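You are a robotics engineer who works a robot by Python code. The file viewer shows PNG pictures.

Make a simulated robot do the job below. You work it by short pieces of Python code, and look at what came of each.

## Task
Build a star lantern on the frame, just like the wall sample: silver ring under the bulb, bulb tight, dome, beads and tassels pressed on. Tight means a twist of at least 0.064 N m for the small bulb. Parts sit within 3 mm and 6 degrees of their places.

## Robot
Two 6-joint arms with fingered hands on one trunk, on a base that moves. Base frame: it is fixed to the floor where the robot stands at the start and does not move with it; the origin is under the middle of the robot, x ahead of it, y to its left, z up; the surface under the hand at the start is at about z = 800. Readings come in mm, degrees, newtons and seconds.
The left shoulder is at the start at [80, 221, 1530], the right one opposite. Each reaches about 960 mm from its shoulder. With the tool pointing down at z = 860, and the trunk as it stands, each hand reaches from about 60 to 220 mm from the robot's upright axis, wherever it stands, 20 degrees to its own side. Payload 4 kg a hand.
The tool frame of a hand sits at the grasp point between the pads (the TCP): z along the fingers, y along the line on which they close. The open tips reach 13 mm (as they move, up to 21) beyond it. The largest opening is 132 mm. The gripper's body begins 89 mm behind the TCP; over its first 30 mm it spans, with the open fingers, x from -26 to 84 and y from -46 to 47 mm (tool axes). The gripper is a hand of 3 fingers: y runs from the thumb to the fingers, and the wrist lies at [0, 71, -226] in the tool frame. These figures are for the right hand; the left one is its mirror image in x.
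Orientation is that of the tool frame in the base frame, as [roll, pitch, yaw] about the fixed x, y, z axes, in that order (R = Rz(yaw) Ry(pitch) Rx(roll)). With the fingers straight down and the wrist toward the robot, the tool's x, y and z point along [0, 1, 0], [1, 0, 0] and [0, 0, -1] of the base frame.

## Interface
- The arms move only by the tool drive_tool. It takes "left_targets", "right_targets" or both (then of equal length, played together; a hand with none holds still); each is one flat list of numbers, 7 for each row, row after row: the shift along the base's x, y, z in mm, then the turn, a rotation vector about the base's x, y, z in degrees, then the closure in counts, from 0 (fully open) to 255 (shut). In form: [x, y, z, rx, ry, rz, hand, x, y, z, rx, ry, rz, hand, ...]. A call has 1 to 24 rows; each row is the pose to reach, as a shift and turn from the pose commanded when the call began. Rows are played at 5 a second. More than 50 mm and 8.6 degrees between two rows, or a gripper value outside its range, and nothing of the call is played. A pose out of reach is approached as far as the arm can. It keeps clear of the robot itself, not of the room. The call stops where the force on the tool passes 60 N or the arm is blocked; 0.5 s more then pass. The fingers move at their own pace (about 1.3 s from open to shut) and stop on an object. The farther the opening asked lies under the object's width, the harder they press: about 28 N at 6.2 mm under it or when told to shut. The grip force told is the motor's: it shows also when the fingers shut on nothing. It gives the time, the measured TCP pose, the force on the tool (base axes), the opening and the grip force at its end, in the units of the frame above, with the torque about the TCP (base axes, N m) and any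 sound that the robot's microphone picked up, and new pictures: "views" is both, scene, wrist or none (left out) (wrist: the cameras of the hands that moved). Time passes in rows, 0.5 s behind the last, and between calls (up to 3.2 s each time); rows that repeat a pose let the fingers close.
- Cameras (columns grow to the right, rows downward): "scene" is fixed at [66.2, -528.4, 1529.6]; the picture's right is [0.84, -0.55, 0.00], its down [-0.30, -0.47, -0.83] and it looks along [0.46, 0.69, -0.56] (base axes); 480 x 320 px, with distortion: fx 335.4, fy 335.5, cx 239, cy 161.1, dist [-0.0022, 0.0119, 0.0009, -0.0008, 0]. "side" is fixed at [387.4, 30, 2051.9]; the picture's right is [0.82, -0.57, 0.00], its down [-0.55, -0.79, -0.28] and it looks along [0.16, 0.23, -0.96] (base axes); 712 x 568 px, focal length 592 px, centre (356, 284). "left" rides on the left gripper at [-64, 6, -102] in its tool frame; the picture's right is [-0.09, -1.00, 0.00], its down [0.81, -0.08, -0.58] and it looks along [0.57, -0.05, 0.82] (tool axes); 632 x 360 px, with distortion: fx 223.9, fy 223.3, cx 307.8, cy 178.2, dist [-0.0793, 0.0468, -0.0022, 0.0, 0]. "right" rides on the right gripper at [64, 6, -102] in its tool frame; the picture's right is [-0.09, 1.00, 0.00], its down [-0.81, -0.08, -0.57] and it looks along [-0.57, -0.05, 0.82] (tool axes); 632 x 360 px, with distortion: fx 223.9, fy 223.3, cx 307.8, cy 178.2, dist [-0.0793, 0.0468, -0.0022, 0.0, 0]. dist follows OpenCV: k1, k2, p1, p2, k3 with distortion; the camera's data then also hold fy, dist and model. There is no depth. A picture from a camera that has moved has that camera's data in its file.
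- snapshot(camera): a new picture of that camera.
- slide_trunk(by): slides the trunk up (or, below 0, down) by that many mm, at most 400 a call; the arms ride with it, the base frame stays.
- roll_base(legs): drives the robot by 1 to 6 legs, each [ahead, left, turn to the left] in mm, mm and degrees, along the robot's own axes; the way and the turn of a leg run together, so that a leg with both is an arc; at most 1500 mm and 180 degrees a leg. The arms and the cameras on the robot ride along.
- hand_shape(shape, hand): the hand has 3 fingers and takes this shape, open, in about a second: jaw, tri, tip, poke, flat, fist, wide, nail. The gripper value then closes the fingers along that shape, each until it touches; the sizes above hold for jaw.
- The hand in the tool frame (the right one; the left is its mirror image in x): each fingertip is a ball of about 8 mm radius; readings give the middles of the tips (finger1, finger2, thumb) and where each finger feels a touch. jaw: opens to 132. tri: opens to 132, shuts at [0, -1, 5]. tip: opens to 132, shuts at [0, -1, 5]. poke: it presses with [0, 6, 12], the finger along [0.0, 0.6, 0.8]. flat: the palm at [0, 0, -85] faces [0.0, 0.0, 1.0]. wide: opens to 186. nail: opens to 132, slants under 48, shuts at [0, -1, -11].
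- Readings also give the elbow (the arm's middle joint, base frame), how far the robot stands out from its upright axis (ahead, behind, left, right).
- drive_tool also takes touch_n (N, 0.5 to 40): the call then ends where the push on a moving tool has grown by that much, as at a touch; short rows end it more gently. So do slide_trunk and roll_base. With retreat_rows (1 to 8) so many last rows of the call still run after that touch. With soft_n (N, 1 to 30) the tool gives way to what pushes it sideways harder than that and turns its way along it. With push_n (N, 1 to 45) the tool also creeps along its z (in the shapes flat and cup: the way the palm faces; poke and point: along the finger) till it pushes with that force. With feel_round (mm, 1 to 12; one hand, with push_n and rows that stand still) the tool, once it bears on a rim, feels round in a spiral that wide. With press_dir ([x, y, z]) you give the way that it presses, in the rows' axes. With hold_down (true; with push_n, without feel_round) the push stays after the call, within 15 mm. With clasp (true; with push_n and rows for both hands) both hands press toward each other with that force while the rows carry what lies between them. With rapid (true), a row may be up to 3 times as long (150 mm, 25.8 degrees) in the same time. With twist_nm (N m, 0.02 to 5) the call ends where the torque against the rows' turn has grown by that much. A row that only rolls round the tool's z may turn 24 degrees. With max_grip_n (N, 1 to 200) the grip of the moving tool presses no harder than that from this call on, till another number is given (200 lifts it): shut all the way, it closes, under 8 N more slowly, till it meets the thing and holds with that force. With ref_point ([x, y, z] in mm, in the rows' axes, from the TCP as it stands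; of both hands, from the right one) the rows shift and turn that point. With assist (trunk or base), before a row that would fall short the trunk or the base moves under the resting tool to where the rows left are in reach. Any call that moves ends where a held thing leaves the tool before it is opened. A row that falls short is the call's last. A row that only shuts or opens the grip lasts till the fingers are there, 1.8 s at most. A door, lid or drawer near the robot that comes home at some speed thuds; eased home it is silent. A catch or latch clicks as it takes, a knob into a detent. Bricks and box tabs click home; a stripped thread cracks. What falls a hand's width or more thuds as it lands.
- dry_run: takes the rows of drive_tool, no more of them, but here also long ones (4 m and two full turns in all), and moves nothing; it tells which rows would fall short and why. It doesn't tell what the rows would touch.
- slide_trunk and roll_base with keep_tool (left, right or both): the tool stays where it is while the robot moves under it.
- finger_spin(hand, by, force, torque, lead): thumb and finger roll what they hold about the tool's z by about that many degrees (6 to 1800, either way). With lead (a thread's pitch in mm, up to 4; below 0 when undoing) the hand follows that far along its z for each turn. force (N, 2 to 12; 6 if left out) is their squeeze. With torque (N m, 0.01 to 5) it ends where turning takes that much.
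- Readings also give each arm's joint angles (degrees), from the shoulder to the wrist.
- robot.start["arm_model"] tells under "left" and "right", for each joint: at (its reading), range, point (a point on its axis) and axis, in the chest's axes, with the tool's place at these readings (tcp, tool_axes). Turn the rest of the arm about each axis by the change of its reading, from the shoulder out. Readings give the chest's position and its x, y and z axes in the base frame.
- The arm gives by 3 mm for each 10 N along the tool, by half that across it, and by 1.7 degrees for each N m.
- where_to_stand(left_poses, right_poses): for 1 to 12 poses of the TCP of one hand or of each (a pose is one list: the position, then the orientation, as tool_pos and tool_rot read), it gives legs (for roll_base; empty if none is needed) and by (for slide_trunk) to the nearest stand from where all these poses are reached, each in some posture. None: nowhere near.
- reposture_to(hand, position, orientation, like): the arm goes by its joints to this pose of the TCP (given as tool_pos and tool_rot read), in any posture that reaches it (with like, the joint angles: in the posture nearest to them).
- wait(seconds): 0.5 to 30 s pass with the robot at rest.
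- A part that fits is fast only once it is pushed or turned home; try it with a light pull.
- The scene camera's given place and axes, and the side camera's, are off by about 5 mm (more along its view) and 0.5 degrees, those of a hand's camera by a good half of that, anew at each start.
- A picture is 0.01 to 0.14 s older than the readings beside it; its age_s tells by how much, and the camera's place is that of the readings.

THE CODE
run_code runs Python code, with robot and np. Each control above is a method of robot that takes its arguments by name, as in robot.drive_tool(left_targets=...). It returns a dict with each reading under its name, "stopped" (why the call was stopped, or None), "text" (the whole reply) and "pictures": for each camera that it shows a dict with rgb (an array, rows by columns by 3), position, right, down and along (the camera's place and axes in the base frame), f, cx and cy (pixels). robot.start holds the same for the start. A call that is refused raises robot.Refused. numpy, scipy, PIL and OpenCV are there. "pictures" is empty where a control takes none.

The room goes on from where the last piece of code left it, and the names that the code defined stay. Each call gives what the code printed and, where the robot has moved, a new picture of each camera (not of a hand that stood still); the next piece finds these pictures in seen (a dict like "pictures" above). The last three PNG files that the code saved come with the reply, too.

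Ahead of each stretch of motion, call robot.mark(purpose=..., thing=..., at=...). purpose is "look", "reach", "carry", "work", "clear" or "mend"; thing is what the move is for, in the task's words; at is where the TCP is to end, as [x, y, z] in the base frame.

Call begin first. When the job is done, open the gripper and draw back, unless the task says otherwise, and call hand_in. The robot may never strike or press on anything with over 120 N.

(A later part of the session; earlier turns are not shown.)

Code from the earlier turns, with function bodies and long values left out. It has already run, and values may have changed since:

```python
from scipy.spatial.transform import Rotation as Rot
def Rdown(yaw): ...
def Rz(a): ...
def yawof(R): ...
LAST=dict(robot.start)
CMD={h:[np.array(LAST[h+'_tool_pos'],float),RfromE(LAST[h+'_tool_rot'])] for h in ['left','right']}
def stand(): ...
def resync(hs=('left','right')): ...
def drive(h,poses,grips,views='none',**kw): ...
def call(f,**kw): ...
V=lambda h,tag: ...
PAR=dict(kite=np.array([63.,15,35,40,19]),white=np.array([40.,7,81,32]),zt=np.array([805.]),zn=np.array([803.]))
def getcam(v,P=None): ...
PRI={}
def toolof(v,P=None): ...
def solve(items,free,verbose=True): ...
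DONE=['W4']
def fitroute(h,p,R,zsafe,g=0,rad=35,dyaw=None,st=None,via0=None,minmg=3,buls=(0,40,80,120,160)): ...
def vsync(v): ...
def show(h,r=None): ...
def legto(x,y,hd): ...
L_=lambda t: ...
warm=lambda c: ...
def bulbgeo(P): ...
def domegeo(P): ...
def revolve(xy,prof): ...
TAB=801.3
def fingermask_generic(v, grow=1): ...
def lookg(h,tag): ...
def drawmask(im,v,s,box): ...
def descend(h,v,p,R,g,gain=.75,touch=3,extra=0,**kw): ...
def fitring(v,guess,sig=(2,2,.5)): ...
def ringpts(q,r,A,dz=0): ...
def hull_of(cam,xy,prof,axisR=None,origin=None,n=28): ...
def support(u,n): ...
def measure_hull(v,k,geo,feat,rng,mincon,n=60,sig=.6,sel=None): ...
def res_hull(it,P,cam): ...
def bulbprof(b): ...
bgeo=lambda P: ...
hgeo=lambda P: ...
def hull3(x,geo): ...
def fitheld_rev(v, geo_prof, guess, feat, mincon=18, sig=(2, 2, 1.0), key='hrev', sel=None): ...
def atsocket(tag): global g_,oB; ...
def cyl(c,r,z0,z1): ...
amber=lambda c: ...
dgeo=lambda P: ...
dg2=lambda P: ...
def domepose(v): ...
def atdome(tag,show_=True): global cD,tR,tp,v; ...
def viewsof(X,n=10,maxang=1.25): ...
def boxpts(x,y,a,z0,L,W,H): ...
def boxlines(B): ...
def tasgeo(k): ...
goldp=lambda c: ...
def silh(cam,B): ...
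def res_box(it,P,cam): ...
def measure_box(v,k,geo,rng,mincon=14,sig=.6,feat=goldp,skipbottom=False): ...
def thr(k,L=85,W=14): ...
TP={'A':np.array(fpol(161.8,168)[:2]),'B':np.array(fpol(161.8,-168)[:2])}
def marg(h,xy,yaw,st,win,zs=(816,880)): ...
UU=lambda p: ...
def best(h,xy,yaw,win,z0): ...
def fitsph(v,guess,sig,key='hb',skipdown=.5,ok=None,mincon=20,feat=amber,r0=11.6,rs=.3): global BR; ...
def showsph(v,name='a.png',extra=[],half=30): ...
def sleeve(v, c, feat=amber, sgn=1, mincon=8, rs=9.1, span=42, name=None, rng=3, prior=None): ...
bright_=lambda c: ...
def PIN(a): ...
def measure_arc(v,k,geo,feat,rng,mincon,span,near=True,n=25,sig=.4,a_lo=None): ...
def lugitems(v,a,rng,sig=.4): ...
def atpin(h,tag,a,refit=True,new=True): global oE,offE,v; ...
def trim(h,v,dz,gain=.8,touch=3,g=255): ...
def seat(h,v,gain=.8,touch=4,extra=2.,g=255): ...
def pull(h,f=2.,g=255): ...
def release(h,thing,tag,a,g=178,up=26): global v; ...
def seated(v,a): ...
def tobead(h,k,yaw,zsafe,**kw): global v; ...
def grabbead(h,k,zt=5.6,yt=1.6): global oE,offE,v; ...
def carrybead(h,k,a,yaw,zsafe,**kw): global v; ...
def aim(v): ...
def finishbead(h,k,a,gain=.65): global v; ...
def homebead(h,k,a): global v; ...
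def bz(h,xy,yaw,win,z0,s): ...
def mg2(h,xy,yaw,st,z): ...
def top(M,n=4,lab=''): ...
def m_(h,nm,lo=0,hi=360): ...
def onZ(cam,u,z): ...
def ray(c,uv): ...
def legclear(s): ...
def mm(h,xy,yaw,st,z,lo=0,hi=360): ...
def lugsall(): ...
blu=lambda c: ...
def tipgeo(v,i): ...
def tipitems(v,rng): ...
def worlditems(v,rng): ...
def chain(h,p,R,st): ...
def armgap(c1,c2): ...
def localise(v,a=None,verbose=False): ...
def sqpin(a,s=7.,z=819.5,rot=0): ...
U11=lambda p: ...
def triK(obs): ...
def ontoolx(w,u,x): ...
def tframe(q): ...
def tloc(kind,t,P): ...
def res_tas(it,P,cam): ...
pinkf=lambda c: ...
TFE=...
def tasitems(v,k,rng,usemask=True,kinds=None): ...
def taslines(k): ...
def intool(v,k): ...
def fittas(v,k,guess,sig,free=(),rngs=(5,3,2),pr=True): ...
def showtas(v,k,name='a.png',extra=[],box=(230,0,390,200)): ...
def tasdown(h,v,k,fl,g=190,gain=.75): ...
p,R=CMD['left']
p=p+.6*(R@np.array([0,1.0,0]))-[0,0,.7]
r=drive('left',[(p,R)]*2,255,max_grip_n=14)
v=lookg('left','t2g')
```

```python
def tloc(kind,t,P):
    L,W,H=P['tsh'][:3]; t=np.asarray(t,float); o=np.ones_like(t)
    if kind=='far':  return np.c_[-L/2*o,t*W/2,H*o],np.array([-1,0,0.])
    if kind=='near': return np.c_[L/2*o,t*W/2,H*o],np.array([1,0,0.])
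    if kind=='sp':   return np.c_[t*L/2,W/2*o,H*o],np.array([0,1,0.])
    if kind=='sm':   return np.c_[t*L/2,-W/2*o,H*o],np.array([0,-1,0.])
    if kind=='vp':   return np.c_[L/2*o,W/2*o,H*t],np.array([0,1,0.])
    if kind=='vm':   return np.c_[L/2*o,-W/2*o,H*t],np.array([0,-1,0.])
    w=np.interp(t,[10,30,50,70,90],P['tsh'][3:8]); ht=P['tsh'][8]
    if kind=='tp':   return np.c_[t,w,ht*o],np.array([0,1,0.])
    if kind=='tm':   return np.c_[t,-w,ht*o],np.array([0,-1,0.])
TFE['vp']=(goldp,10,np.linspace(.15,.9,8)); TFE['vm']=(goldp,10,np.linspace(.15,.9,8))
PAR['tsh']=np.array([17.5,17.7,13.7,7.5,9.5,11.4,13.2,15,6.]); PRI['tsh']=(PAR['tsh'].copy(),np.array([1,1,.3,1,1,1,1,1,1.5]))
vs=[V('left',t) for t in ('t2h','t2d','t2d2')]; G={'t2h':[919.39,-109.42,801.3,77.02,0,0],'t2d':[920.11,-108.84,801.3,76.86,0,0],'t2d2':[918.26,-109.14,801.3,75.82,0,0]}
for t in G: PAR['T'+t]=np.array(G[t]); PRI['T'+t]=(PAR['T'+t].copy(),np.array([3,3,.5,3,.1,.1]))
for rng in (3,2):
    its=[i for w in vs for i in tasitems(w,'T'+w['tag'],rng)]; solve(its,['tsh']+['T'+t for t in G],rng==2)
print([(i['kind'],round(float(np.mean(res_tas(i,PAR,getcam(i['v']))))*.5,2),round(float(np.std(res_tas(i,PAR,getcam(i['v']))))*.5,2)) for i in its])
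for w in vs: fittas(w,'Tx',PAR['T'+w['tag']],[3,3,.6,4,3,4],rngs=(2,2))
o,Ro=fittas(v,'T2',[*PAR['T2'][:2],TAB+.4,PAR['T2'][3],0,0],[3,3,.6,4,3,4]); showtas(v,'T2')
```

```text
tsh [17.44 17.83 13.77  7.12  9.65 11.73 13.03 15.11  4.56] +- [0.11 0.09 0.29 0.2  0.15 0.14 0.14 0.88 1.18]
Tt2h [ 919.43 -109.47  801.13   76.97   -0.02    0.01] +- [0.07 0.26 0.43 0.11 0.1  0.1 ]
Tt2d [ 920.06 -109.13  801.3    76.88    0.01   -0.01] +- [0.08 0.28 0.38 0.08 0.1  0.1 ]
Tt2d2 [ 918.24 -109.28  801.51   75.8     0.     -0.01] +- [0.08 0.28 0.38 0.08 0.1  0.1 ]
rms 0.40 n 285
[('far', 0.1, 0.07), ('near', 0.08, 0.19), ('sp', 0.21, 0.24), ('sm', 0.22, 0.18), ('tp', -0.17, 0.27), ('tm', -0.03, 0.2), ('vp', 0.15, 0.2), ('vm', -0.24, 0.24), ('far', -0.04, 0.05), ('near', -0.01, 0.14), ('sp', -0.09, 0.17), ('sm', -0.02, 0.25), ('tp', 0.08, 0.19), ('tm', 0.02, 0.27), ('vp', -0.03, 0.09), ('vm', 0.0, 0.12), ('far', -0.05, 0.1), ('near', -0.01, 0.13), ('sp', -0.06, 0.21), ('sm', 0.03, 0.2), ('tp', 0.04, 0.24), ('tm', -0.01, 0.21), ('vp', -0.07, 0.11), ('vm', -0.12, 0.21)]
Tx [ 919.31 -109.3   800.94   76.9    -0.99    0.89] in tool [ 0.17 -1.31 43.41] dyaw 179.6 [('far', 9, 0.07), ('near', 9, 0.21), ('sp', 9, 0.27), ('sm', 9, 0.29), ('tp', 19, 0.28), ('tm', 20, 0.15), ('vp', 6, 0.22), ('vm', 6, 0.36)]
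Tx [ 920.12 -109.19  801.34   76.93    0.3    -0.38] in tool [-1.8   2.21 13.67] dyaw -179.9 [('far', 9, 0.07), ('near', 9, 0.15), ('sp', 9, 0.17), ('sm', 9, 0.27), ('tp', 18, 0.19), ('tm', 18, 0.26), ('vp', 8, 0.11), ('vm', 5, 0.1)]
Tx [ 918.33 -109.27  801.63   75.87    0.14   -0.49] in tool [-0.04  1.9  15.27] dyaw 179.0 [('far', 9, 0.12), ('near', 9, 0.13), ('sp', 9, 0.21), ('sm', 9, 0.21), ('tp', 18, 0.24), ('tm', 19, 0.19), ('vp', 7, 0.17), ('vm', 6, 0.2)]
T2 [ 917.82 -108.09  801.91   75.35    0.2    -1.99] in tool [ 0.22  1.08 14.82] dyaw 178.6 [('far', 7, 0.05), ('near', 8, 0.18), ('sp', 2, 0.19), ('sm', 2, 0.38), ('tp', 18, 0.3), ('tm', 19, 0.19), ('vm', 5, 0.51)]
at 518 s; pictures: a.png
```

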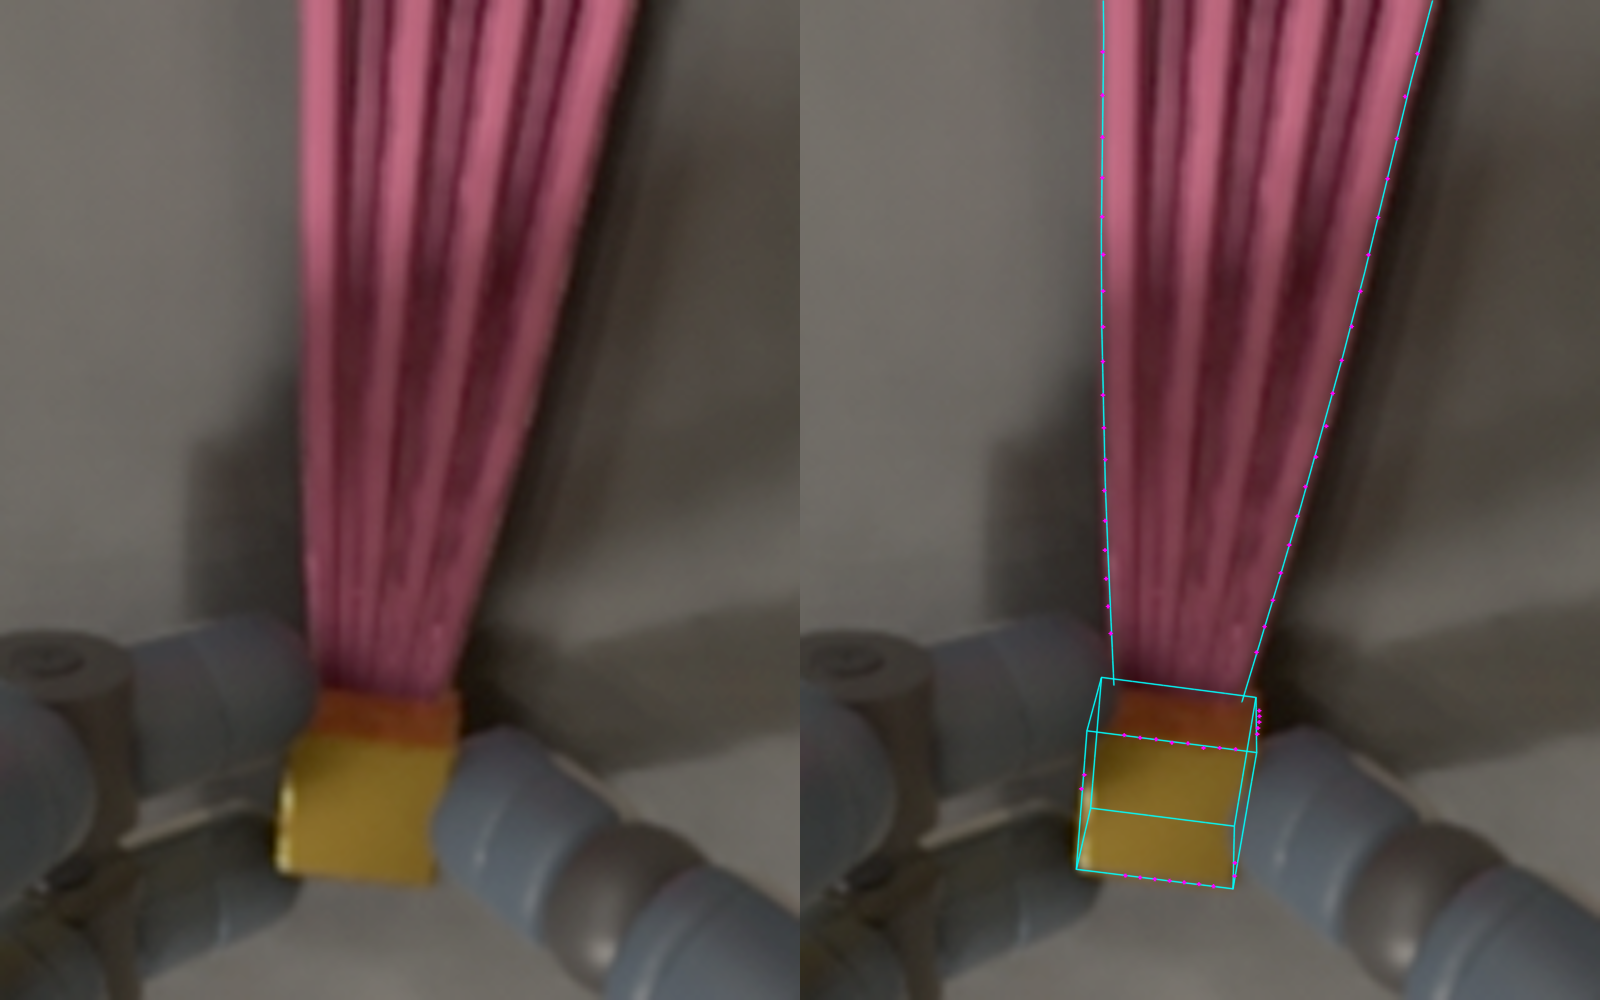

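```python
HOLD={'left':(o.copy(),Ro.copy())}; DONE.append('t2'); vsync(v)
robot.mark(purpose='carry',thing='tassel',at=[float(TP['B'][0]),float(TP['B'][1]),827])
pkL=np.array([730,400,905.]); ps,kw=fitroute('left',pkL,Rdown(-15),905,g=255,rad=25)
for p_,R_ in ps: print(np.round(p_),round(yawof(R_)),round(UU(p_)),end=' | ')
r=drive('left',ps,255,**kw)
v=lookg('left','t2k')
def heldguess(v,h):
    tp,tR=toolof(v); o,Ro=HOLD[h]; e=Rot.from_matrix(tR@Ro).as_euler('ZYX',degrees=True); return np.r_[tp+tR@o,e]
o,Ro=fittas(v,'T2',heldguess(v,'left'),[1,1,.4,3,3,4]); showtas(v,'T2')
```

```text
route rows 18 margin 19.1 rapid False bulge 0
[ 919. -108.  831.] -103 884 | [ 919. -108.  860.] -103 884 | [915. -97. 898.] -101 882 | [900. -58. 905.] -94 875 | [885. -17. 905.] -87 867 | [870.  23. 905.] -80 860 | [855.  63. 905.] -74 852 | [840. 103. 905.] -67 845 | [825. 144. 905.] -60 838 | [810. 184. 905.] -53 830 | [795. 224. 905.] -46 823 | [780. 264. 905.] -39 816 | [765. 305. 905.] -32 808 | [751. 344. 905.] -25 801 | [741. 371. 905.] -20 796 | [735. 386. 905.] -17 793 | [732. 394. 905.] -16 792 | [730. 400. 905.] -15 791 | t 522.6 stop: - | left [730.4, 401.1, 904.6] [-179.5, 0.2, -14.9] m-c [ 0.4  1.1 -0.4] F [0.4, -0.3, 0.4] T [0.02, -0.01, -0.01] w 13.1 gf 14.2
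    {'left_touch': [[-8.6, 10.5, 6.1], [9.3, 9.8, 4.4], [0.3, -8.8, 3.9]]}
T2 [730.21 400.09 890.76 163.89  -0.75  -1.62] in tool [-0.01  0.8  14.75] dyaw 178.8 [('far', 7, 0.19), ('near', 7, 0.34), ('sp', 3, 0.53), ('sm', 2, 0.52), ('tp', 18, 0.27), ('tm', 19, 0.19), ('vm', 6, 0.3)]
at 523 s; pictures: scene, left, side, a.png
```

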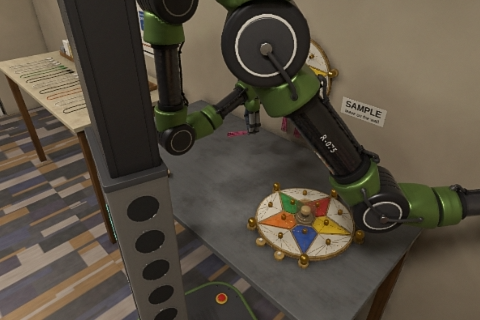

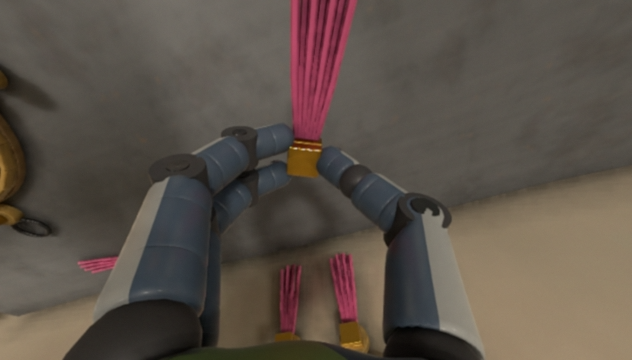

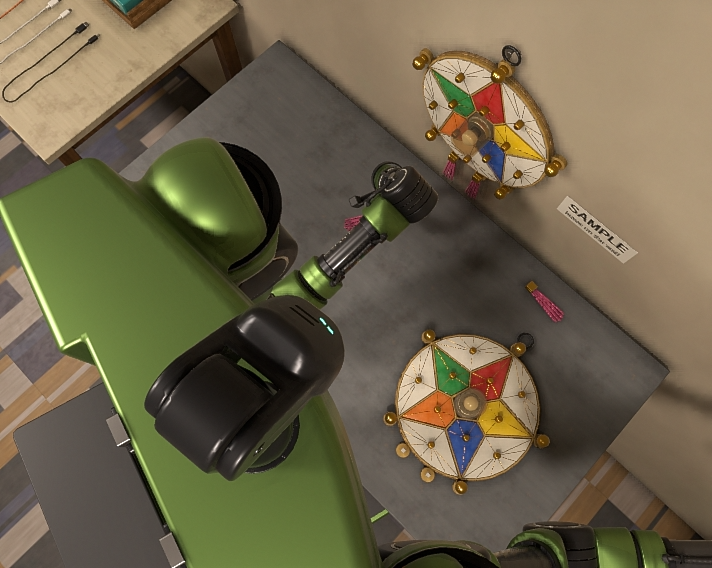

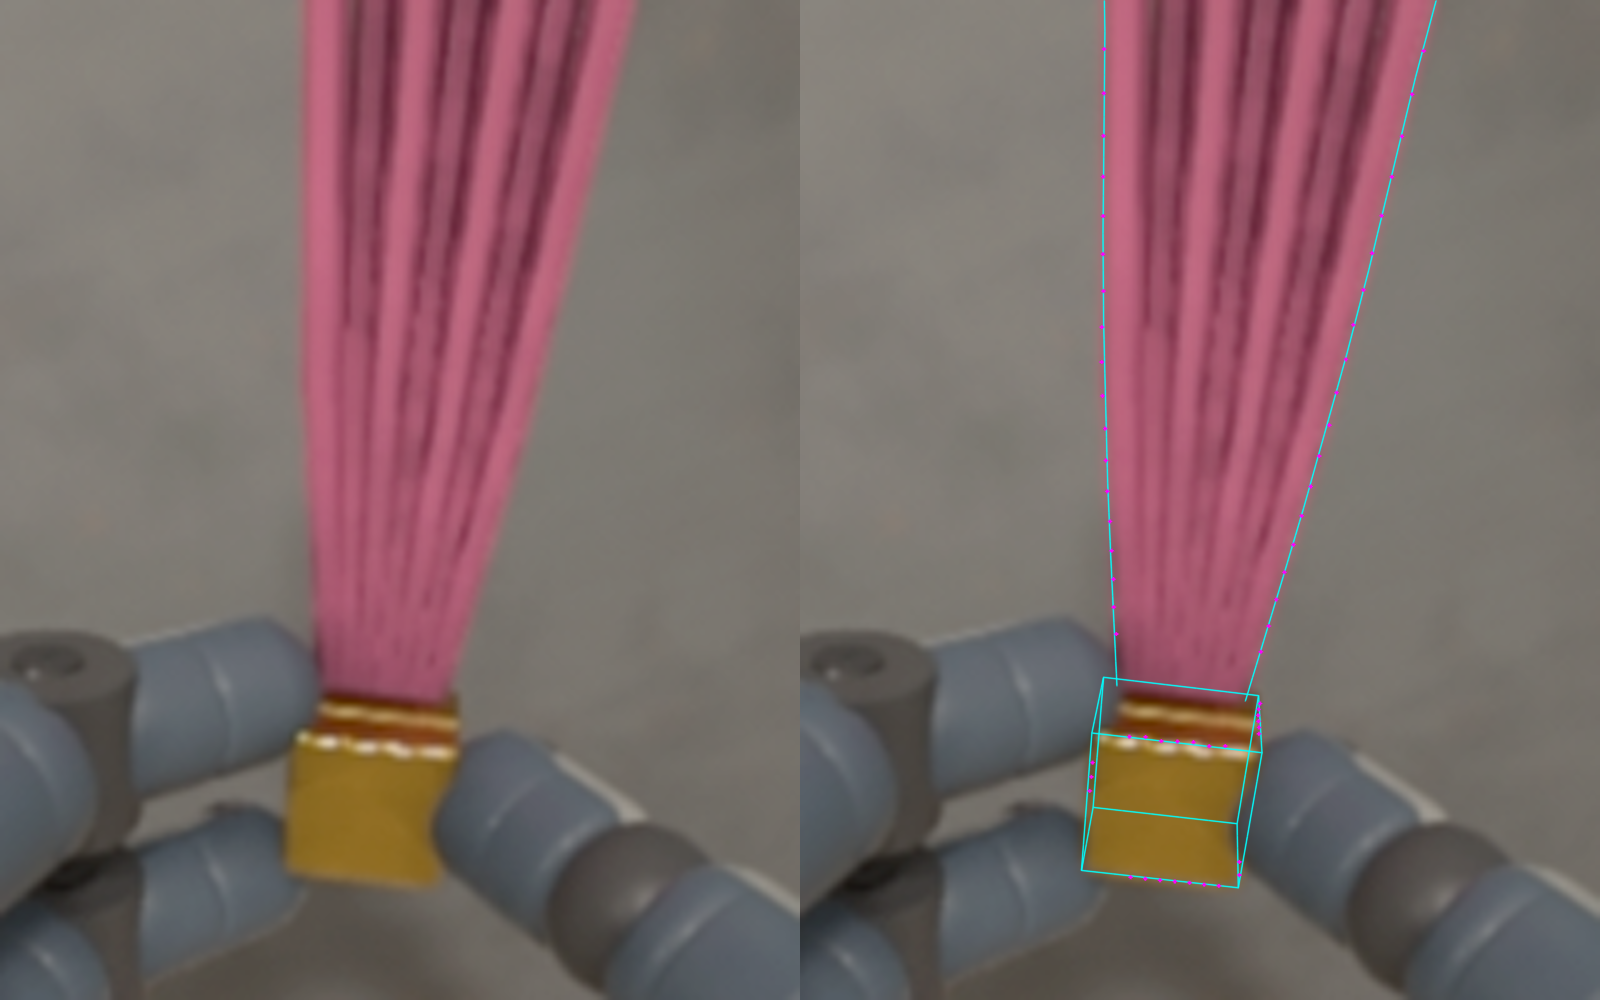

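```python
HOLD['left']=(o.copy(),Ro.copy()); resync(['right'])
R=Rdown(-85.3); robot.mark(purpose='reach',thing='tassel',at=[float(PAR['t1'][0]),float(PAR['t1'][1]),816.])
ph=np.r_[PAR['t1'][:2],850]+R@[0,5,0]
ps,kw=fitroute('right',ph,R,885,g=190,rad=20)
for p_,R_ in ps: print(np.round(p_),round(yawof(R_)),round(U11(p_+R_@[0,-62,-45])[0]),end=' | ')
r=drive('right',ps,190,**kw)
v=lookg('right','t1h')
o,Ro=fittas(v,'T1',[*PAR['t1'][:2],TAB,-85,0,0],[3,3,.3,3,.1,.1]); showtas(v,'T1')
```

```text
route rows 17 margin 14.3 rapid False bulge 0
[ 876. -489.  903.] -147 788 | [ 878. -447.  901.] -143 803 | [ 880. -404.  900.] -138 818 | [ 883. -360.  899.] -134 833 | [ 885. -317.  897.] -129 847 | [ 887. -273.  896.] -125 861 | [ 890. -230.  895.] -120 875 | [ 892. -186.  894.] -116 889 | [ 894. -142.  892.] -111 903 | [897. -99. 891.] -107 916 | [899. -55. 890.] -102 929 | [901. -12. 888.] -98 941 | [904.  32. 887.] -93 953 | [906.  75. 886.] -89 965 | [907. 102. 875.] -86 972 | [908. 106. 859.] -85 973 | [908. 106. 850.] -85 973 | t 527.0 stop: - | right [909.6, 105.3, 847.0] [179.9, 0.0, -85.5] m-c [ 2.  -0.5 -3. ] F [0.3, 0.0, 0.9] T [-0.01, 0.0, -0.02] w 32.6 gf 0.1
    {'left_touch': [[-9.1, 9.7, 5.5], [9.3, 10.9, 5.1], [-0.4, -7.4, 4.1]]}
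T1 [914.15 106.3  801.05 -85.48   0.03  -0.03] in tool [-0.21 -4.58 45.84] dyaw -0.0 [('far', 9, 0.09), ('near', 9, 0.09), ('sp', 9, 0.15), ('sm', 9, 0.37), ('tp', 20, 0.24), ('tm', 19, 0.23), ('vp', 6, 0.57), ('vm', 6, 0.32)]
at 527 s; pictures: scene, right, side, a.png
```

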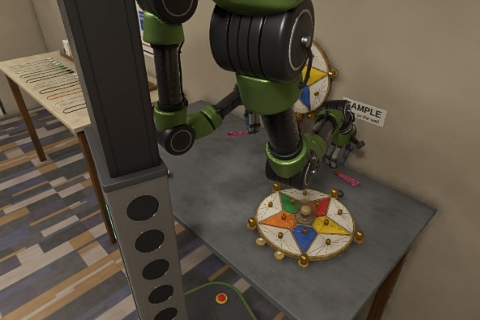

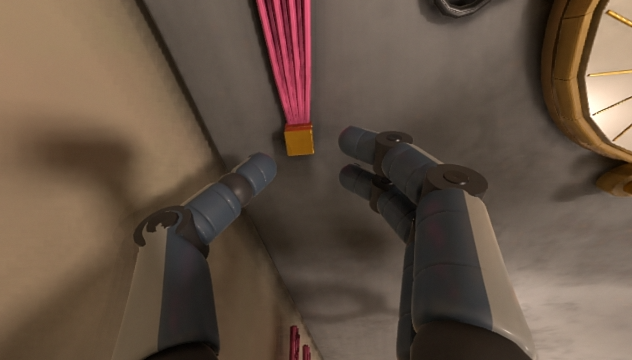

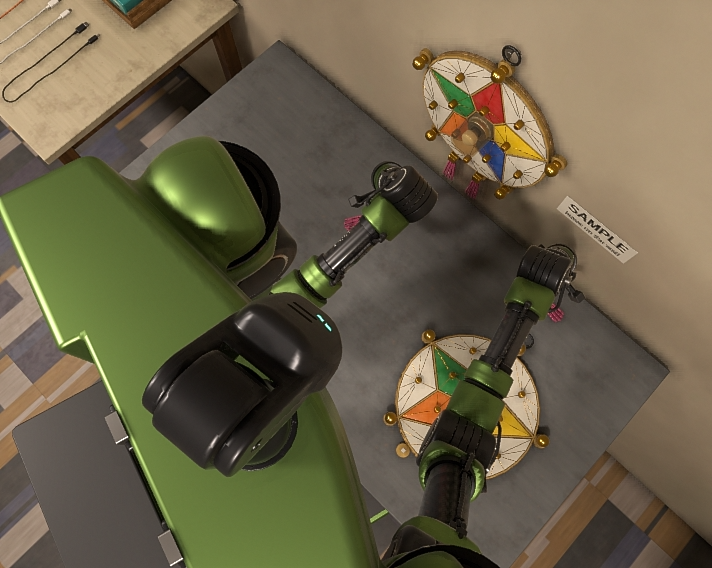

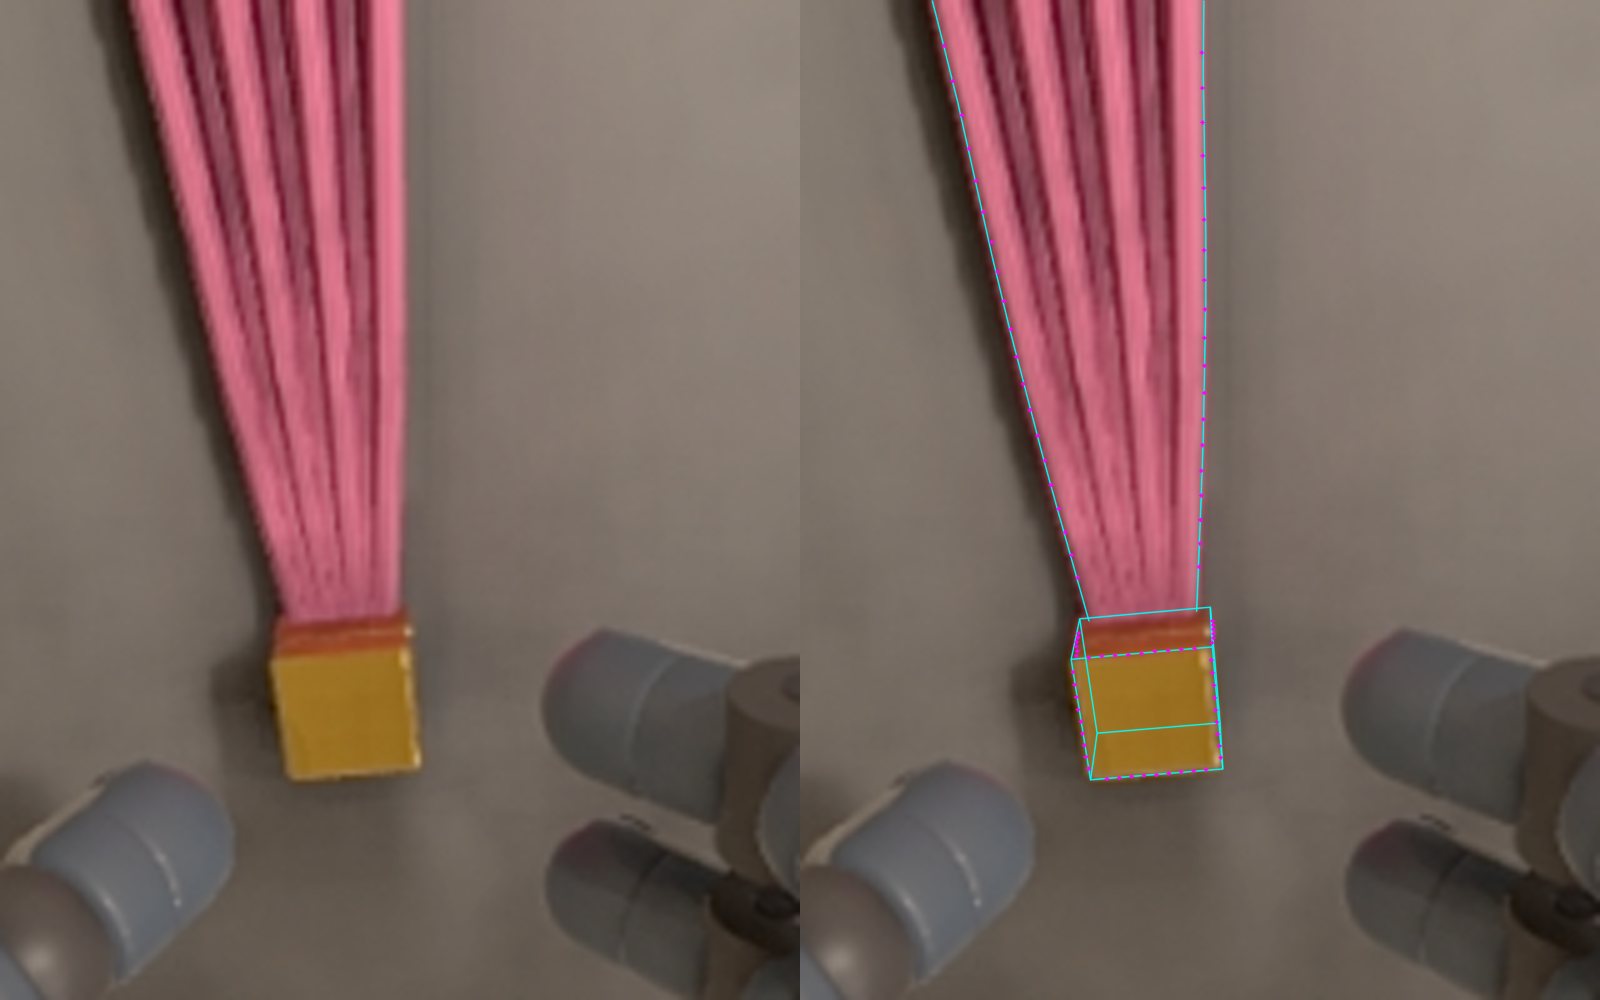

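```python
vsync(v); R=Rdown(PAR['T1'][3]); p0=CMD['right'][0]; pt=np.array(PAR['T1'][:3])-R@np.array([0,1.,15.9]); pt[:2]=p0[:2]+.8*(pt[:2]-p0[:2])
ps=[(np.r_[p0[:2]+(pt[:2]-p0[:2])*a_,p0[2]+(pt[2]-p0[2])*b_],R) for a_,b_ in((.8,.25),(1,.6),(1,.85),(1,.95),(1,1))]
r=drive('right',ps,192,touch_n=2)
v=lookg('right','t1d'); print(r['right_fingertips'])
o,Ro=fittas(v,'T1',[*PAR['T1'][:2],TAB,*PAR['T1'][3:]],[3,3,.7,1,.05,.05]); showtas(v,'T1')
```

```text
t 528.9 stop: - | right [911.4, 107.2, 820.0] [179.9, 0.0, -85.5] m-c [-2.7  0.9  3.1] F [0.4, 0.7, 0.2] T [0.02, -0.03, -0.01] w 31.9 gf 0.0
    {'left_touch': [[-8.8, 9.4, 4.9], [8.8, 9.9, 4.4], [0.0, -8.5, 4.2]]}
[[11.7, 24.8, 5.6], [-12.5, 23.7, 6.4], [-0.3, -26.4, 4.0]]
T1 [913.45 107.05 800.95 -85.58   0.04  -0.03] in tool [ 0.81 -1.07 18.81] dyaw -0.1 [('far', 9, 0.19), ('near', 9, 0.15), ('sp', 9, 0.11), ('sm', 9, 0.13), ('tp', 19, 0.35), ('tm', 18, 0.31), ('vp', 6, 0.36), ('vm', 7, 0.37)]
at 529 s; pictures: scene, right, side, a.png
```

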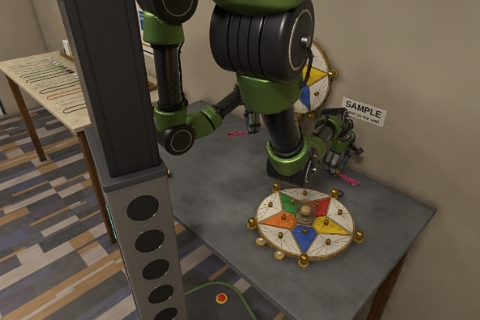

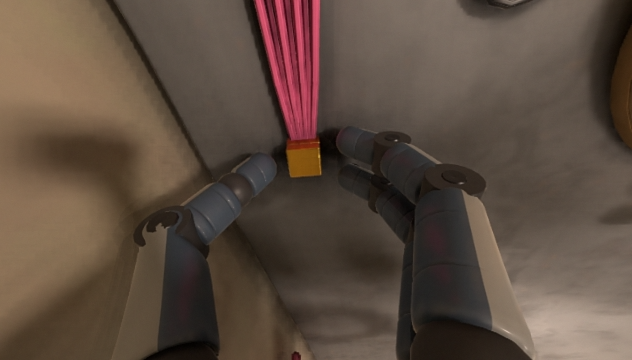

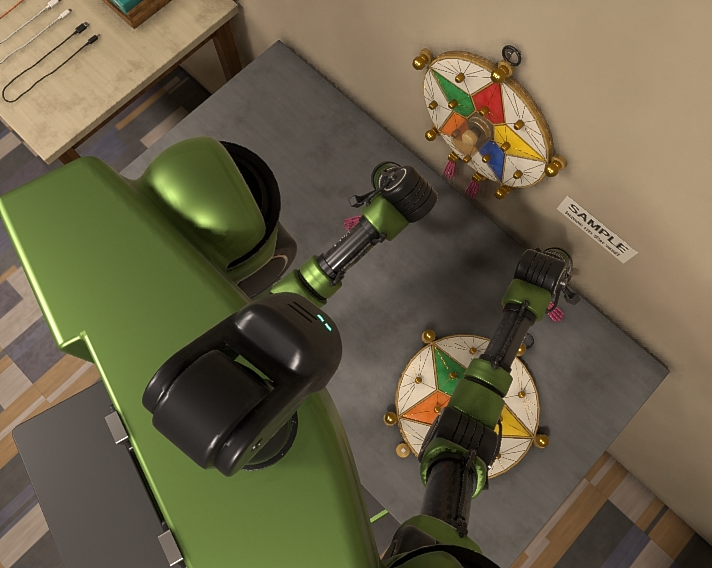

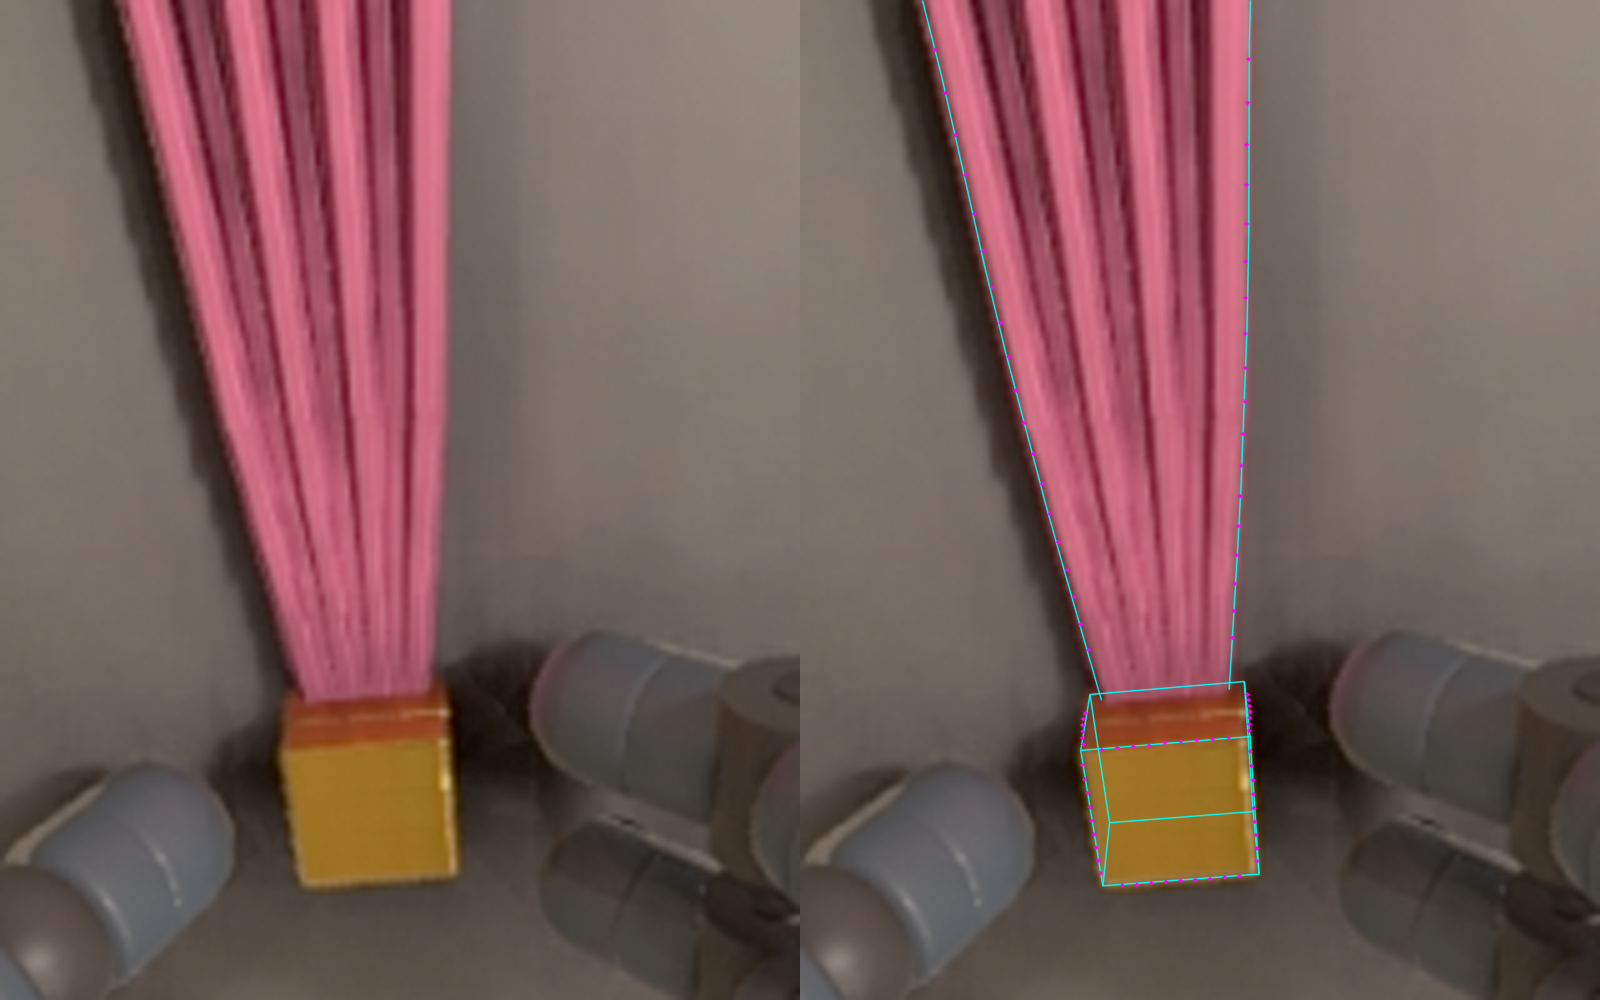

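```python
p,R=CMD['right']; d=.75*(R@np.array([.8,-2.,0])); 
r=drive('right',[(p+d+[0,0,-z],R) for z in (1.3,2.4,3.3)],192,touch_n=2)
v=lookg('right','t1d2')
o,Ro=fittas(v,'T1',[*PAR['T1'][:2],TAB,*PAR['T1'][3:]],[3,3,.7,1,.05,.05])
```

```text
t 529.9 stop: - | right [913.7, 107.6, 816.8] [179.9, 0.0, -85.5] m-c [-1.9  1.8  3.2] F [-0.3, 0.8, 0.1] T [0.01, 0.0, -0.02] w 31.9 gf 0.0
    {'left_touch': [[-8.8, 10.6, 5.2], [9.3, 10.6, 5.3], [1.1, -8.1, 3.8]]}
T1 [912.69 107.45 800.93 -85.55   0.05  -0.04] in tool [ 0.16  1.07 15.77] dyaw -0.1 [('far', 9, 0.23), ('near', 9, 0.15), ('sp', 9, 0.19), ('sm', 9, 0.14), ('tp', 19, 0.35), ('tm', 19, 0.27), ('vp', 7, 0.16), ('vm', 7, 0.41)]
at 530 s; pictures: scene, right, side
```

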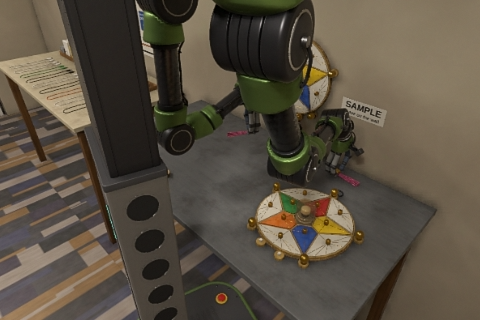

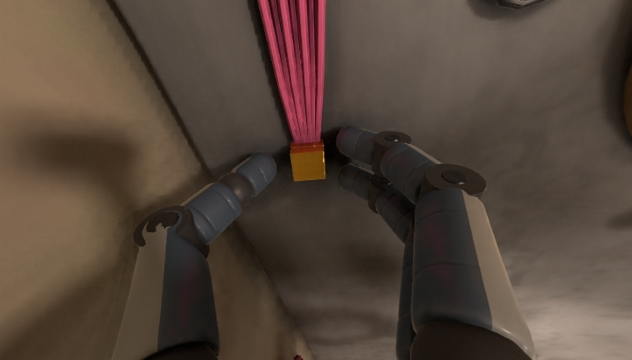

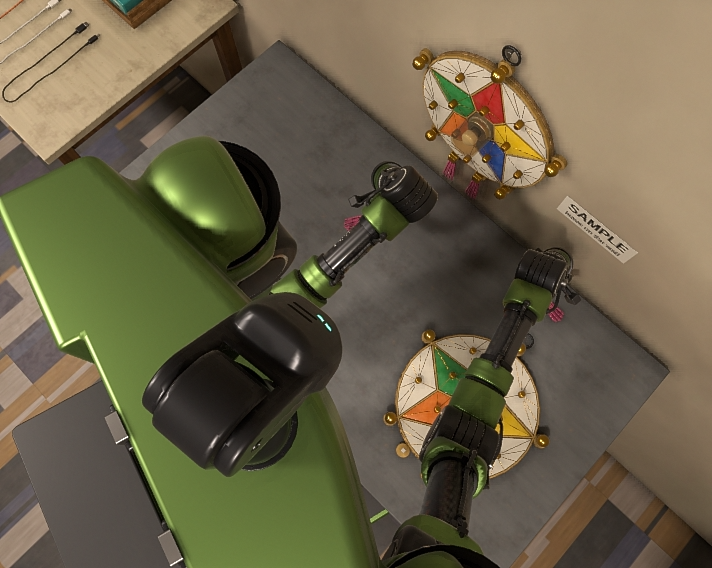

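```python
p,R=CMD['right']; p=p-[0,0,1.0]
r=drive('right',[(p,R)]*5,255,max_grip_n=7)
r=drive('right',[(p,R)]*2,255,max_grip_n=14)
v=lookg('right','t1g'); print(r['right_fingertips'])
o,Ro=fittas(v,'T1',[*PAR['T1'][:2],TAB+.2,PAR['T1'][3],0,0],[3,3,.6,4,3,4]); showtas(v,'T1')
```

```text
t 531.5 stop: - | right [912.6, 105.7, 815.7] [179.9, 0.0, -85.5] m-c [-3.  -0.1  3.1] F [-0.14, -0.17, -0.01] T [0.02, -0.02, 0.02] w 13.2 gf 7.2
    {'left_touch': [[-8.5, 9.4, 4.3], [8.7, 10.4, 4.3], [0.4, -8.3, 4.7]], 'right_touch': [[10.1, 8.0, 5.8], [-7.8, 8.1, 4.6], [-0.1, -10.4, 3.4]]}
t 532.1 stop: - | right [912.7, 105.7, 815.7] [179.9, 0.0, -85.5] m-c [-2.9 -0.1  3.1] F [-0.1, 0.17, -0.03] T [0.0, -0.03, 0.07] w 13.6 gf 10.0
    {'left_touch': [[-8.7, 10.2, 4.1], [9.2, 9.9, 5.6], [-0.2, -7.7, 4.0]], 'right_touch': [[10.5, 8.4, 5.2], [-6.8, 8.1, 5.2], [-0.1, -9.1, 3.9]]}
[[11.3, 13.7, 5.3], [-11.5, 13.3, 5.4], [-0.1, -14.8, 4.0]]
T1 [914.32 106.17 801.88 -81.62   1.08   1.28] in tool [ 0.88 -0.37 13.81] dyaw 3.9 [('far', 7, 0.24), ('near', 7, 0.17), ('sm', 2, 0.04), ('tp', 20, 0.23), ('tm', 18, 0.17), ('vp', 4, 0.5)]
at 532 s; pictures: scene, right, side, a.png
```

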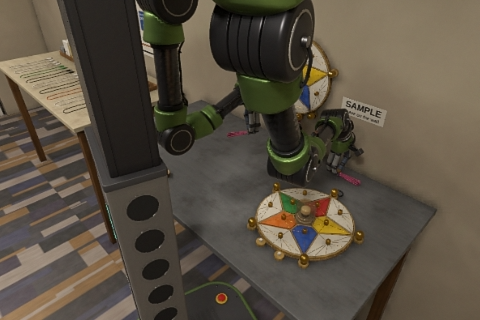

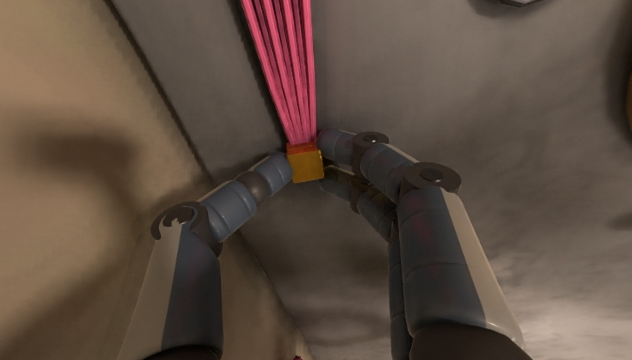

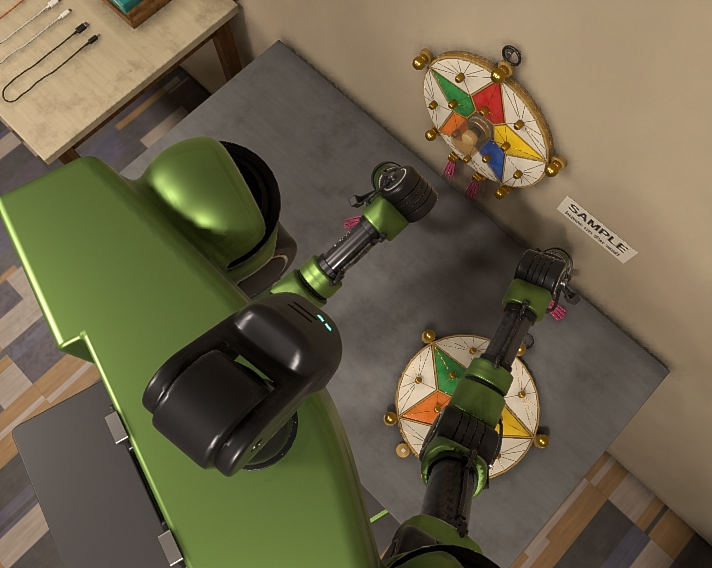

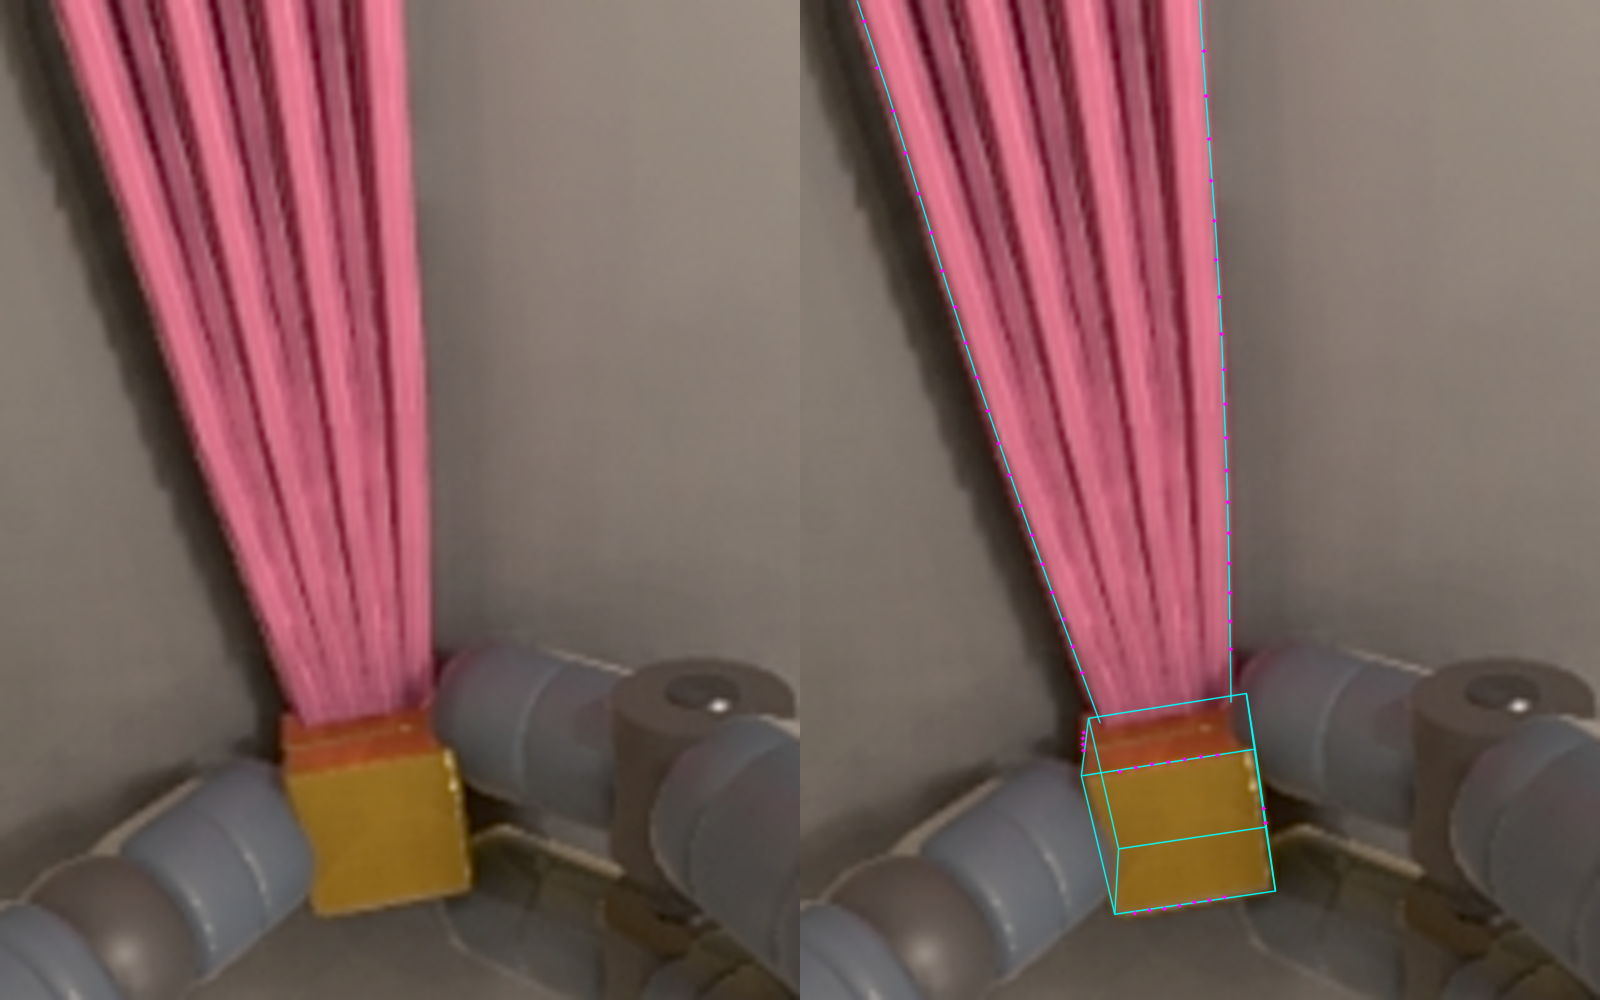

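```python
HOLD['right']=(o.copy(),Ro.copy()); DONE.append('t1')
def after(p,yaw,stB):
    s=stand(); rel=Rz(-s[2])@(np.array(p,float)-[s[0],s[1],0]); return Rz(stB[2])@rel+[stB[0],stB[1],0],yaw+stB[2]-s[2]
out=[]
for s in [(x,y,hd) for x in range(40,151,10) for y in range(-190,-49,15) for hd in (0,4,8,12,16,20)]:
    if legclear(s)<65: continue
    for z in (1560,1578):
        st=(*s,z); m=[mm('left',TP['B'],12.3,st,826),mm('left',TP['B'],12.3,st,850),mm('right',TP['A'],187.2,st,826,150),mm('right',TP['A'],187.2,st,850,150)]
        out.append((round(min(m),1),st,np.round(m),round(legclear(s))))
out.sort(key=lambda o:-o[0])
for o_ in out[:6]: print(o_)
SQ=out[0][1]; pkR=np.array([850,85,905.]); yR=-100
for h,p_,y_ in (('right',pkR,yR),('left',CMD['left'][0],yawof(CMD['left'][1]))):
    q,y2=after(p_,y_,SQ); print(h,np.round(q),round(y2),[round(mm(h,q,y2,(*SQ[:3],z),q[2])) for z in (1410,1490,SQ[3])])
s=np.array(stand()[:3]); print([round(legclear(s*(1-t)+np.array(SQ[:3])*t)) for t in np.linspace(0,1,9)])
via=np.array([170,10,4.]); print([round(legclear(a_*(1-t)+b_*t)) for a_,b_ in ((s,via),(via,np.array(SQ[:3]))) for t in np.linspace(0,1,5)], LAST['trunk travel left (down, up)'])
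```

```text
(np.float64(16.1), (80, -130, 12, 1578), array([18., 17., 17., 16.]), 93)
(np.float64(16.0), (80, -100, 8, 1578), array([17., 16., 20., 16.]), 104)
(np.float64(15.7), (80, -115, 8, 1578), array([20., 16., 16., 17.]), 101)
(np.float64(15.6), (70, -85, 4, 1578), array([17., 16., 17., 19.]), 123)
(np.float64(15.3), (50, -100, 8, 1560), array([15., 16., 21., 16.]), 133)
(np.float64(15.2), (50, -130, 12, 1560), array([16., 17., 18., 15.]), 123)
right [604.  13. 905.] -83 [30, 35, 37]
left [398. 280. 905.] 2 [19, 22, 24]
[78, 61, 49, 42, 41, 47, 58, 74, 93]
[78, 69, 66, 68, 76, 76, 72, 73, 81, 93] [-663.0, 177.0]
at 532 s; pictures: none, as the robot has not moved
```

```python
SQ=(75,-100,6,1572); via=(160,20,1.5)
vsync(v); robot.mark(purpose='carry',thing='tassel',at=[float(TP['A'][0]),float(TP['A'][1]),826])
p,R=CMD['right']; ps=[(p+[-.5,0,7],R),(p+[-3,-.5,25],R)]+[(p+(pkR+[0,0,3]-p)*[a_,a_,b_],Rz(-14*a_)@R) for a_,b_ in ((.25,.58),(.6,.85),(.9,.98),(1,1))]
r=drive('right',ps,255)
b0=list(LAST['robot x, y, heading']); l1=legto(*via); LAST['robot x, y, heading']=list(via); l2=legto(*SQ[:3]); LAST['robot x, y, heading']=b0; print(l1,l2)
r=call('roll_base',legs=[l1,l2]); resync(); show('right',r); print(r['robot x, y, heading'],r['left_tool_pos'],r['left_tool_rot'])
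if not r['stopped']:
    r=call('slide_trunk',by=SQ[3]-r['chest position'][2],keep_tool='both'); resync(); show('right',r); show('left',r); print(r['chest position'])
v=lookg('right','t1k'); localise(v,168,True); o,Ro=fittas(v,'T1',heldguess(v,'right'),[1,1,.4,3,3,4]); showtas(v,'T1')
```

```text
t 534.0 stop: - | right [846.8, 83.9, 906.6] [179.9, 0.0, -99.2] m-c [-3.2 -1.1 -1.4] F [0.0, -0.5, 0.4] T [-0.02, 0.01, 0.0] w 13.1 gf 10.1
    {'left_touch': [[-9.3, 9.9, 3.6], [8.2, 9.6, 4.7], [-0.1, -7.8, 4.0]], 'right_touch': [[10.8, 8.0, 5.5], [-5.9, 8.9, 4.3], [1.4, -8.0, 4.3]]}
[-144.41703619516633, -83.93330259718333, 6.3] [-92.69020547051313, -114.21315771474859, 4.5]
t 536.9 stop: - | right [608.9, -15.3, 907.2] [179.9, 0.0, -88.7] m-c [0. 0. 0.] F [0.6, 0.5, 0.8] T [0.02, 0.04, 0.01] w 12.6 gf 10.0
    {'left_touch': [[-9.1, 9.8, 4.5], [9.7, 9.5, 5.3], [-0.1, -7.9, 3.9]], 'right_touch': [[10.6, 8.4, 5.1], [-5.7, 9.4, 4.3], [0.2, -7.5, 4.0]]}
[77.4, -95.4, 5.9] [434.1, 276.0, 905.3] [-179.6, 0.1, -4.4]
t 540.0 stop: - | right [609.5, -14.4, 906.4] [179.9, 0.0, -88.7] m-c [0. 0. 0.] F [0.0, -0.1, -0.1] T [-0.01, 0.02, 0.01] w 12.6 gf 9.6
    {'left_touch': [[-8.5, 9.1, 4.1], [8.8, 9.9, 4.1], [0.0, -8.0, 4.4]], 'right_touch': [[10.3, 8.2, 4.8], [-4.7, 10.2, 4.9], [1.1, -8.2, 4.0]]}
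t 540.0 stop: - | left [436.3, 276.9, 904.3] [-179.6, 0.1, -4.4] m-c [0. 0. 0.] F [0.4, 0.1, 0.4] T [0.01, 0.02, 0.04] w 13.2 gf 14.3
    {'left_touch': [[-8.5, 9.1, 4.1], [8.8, 9.9, 4.1], [0.0, -8.0, 4.4]], 'right_touch': [[10.3, 8.2, 4.8], [-4.7, 10.2, 4.9], [1.1, -8.2, 4.0]]}
[78.4, -97.5, 1570.4]
[-0.08 -0.79  1.08  0.05 -0.02  0.11] [('rib', 26, 0.73), ('lug', 6, 0.17), ('lug', 6, 0.34), ('lug', 14, 0.19), ('lug', 8, 0.27)]
T1 [610.28 -15.55 894.18 -84.22   5.35   3.37] in tool [ 0.76 -0.44 13.54] dyaw 4.3 [('far', 3, 0.83), ('near', 6, 0.64), ('tp', 5, 1.07), ('tm', 2, 1.17), ('vp', 5, 0.25)]
at 540 s; pictures: scene, right, left, side, a.png
```

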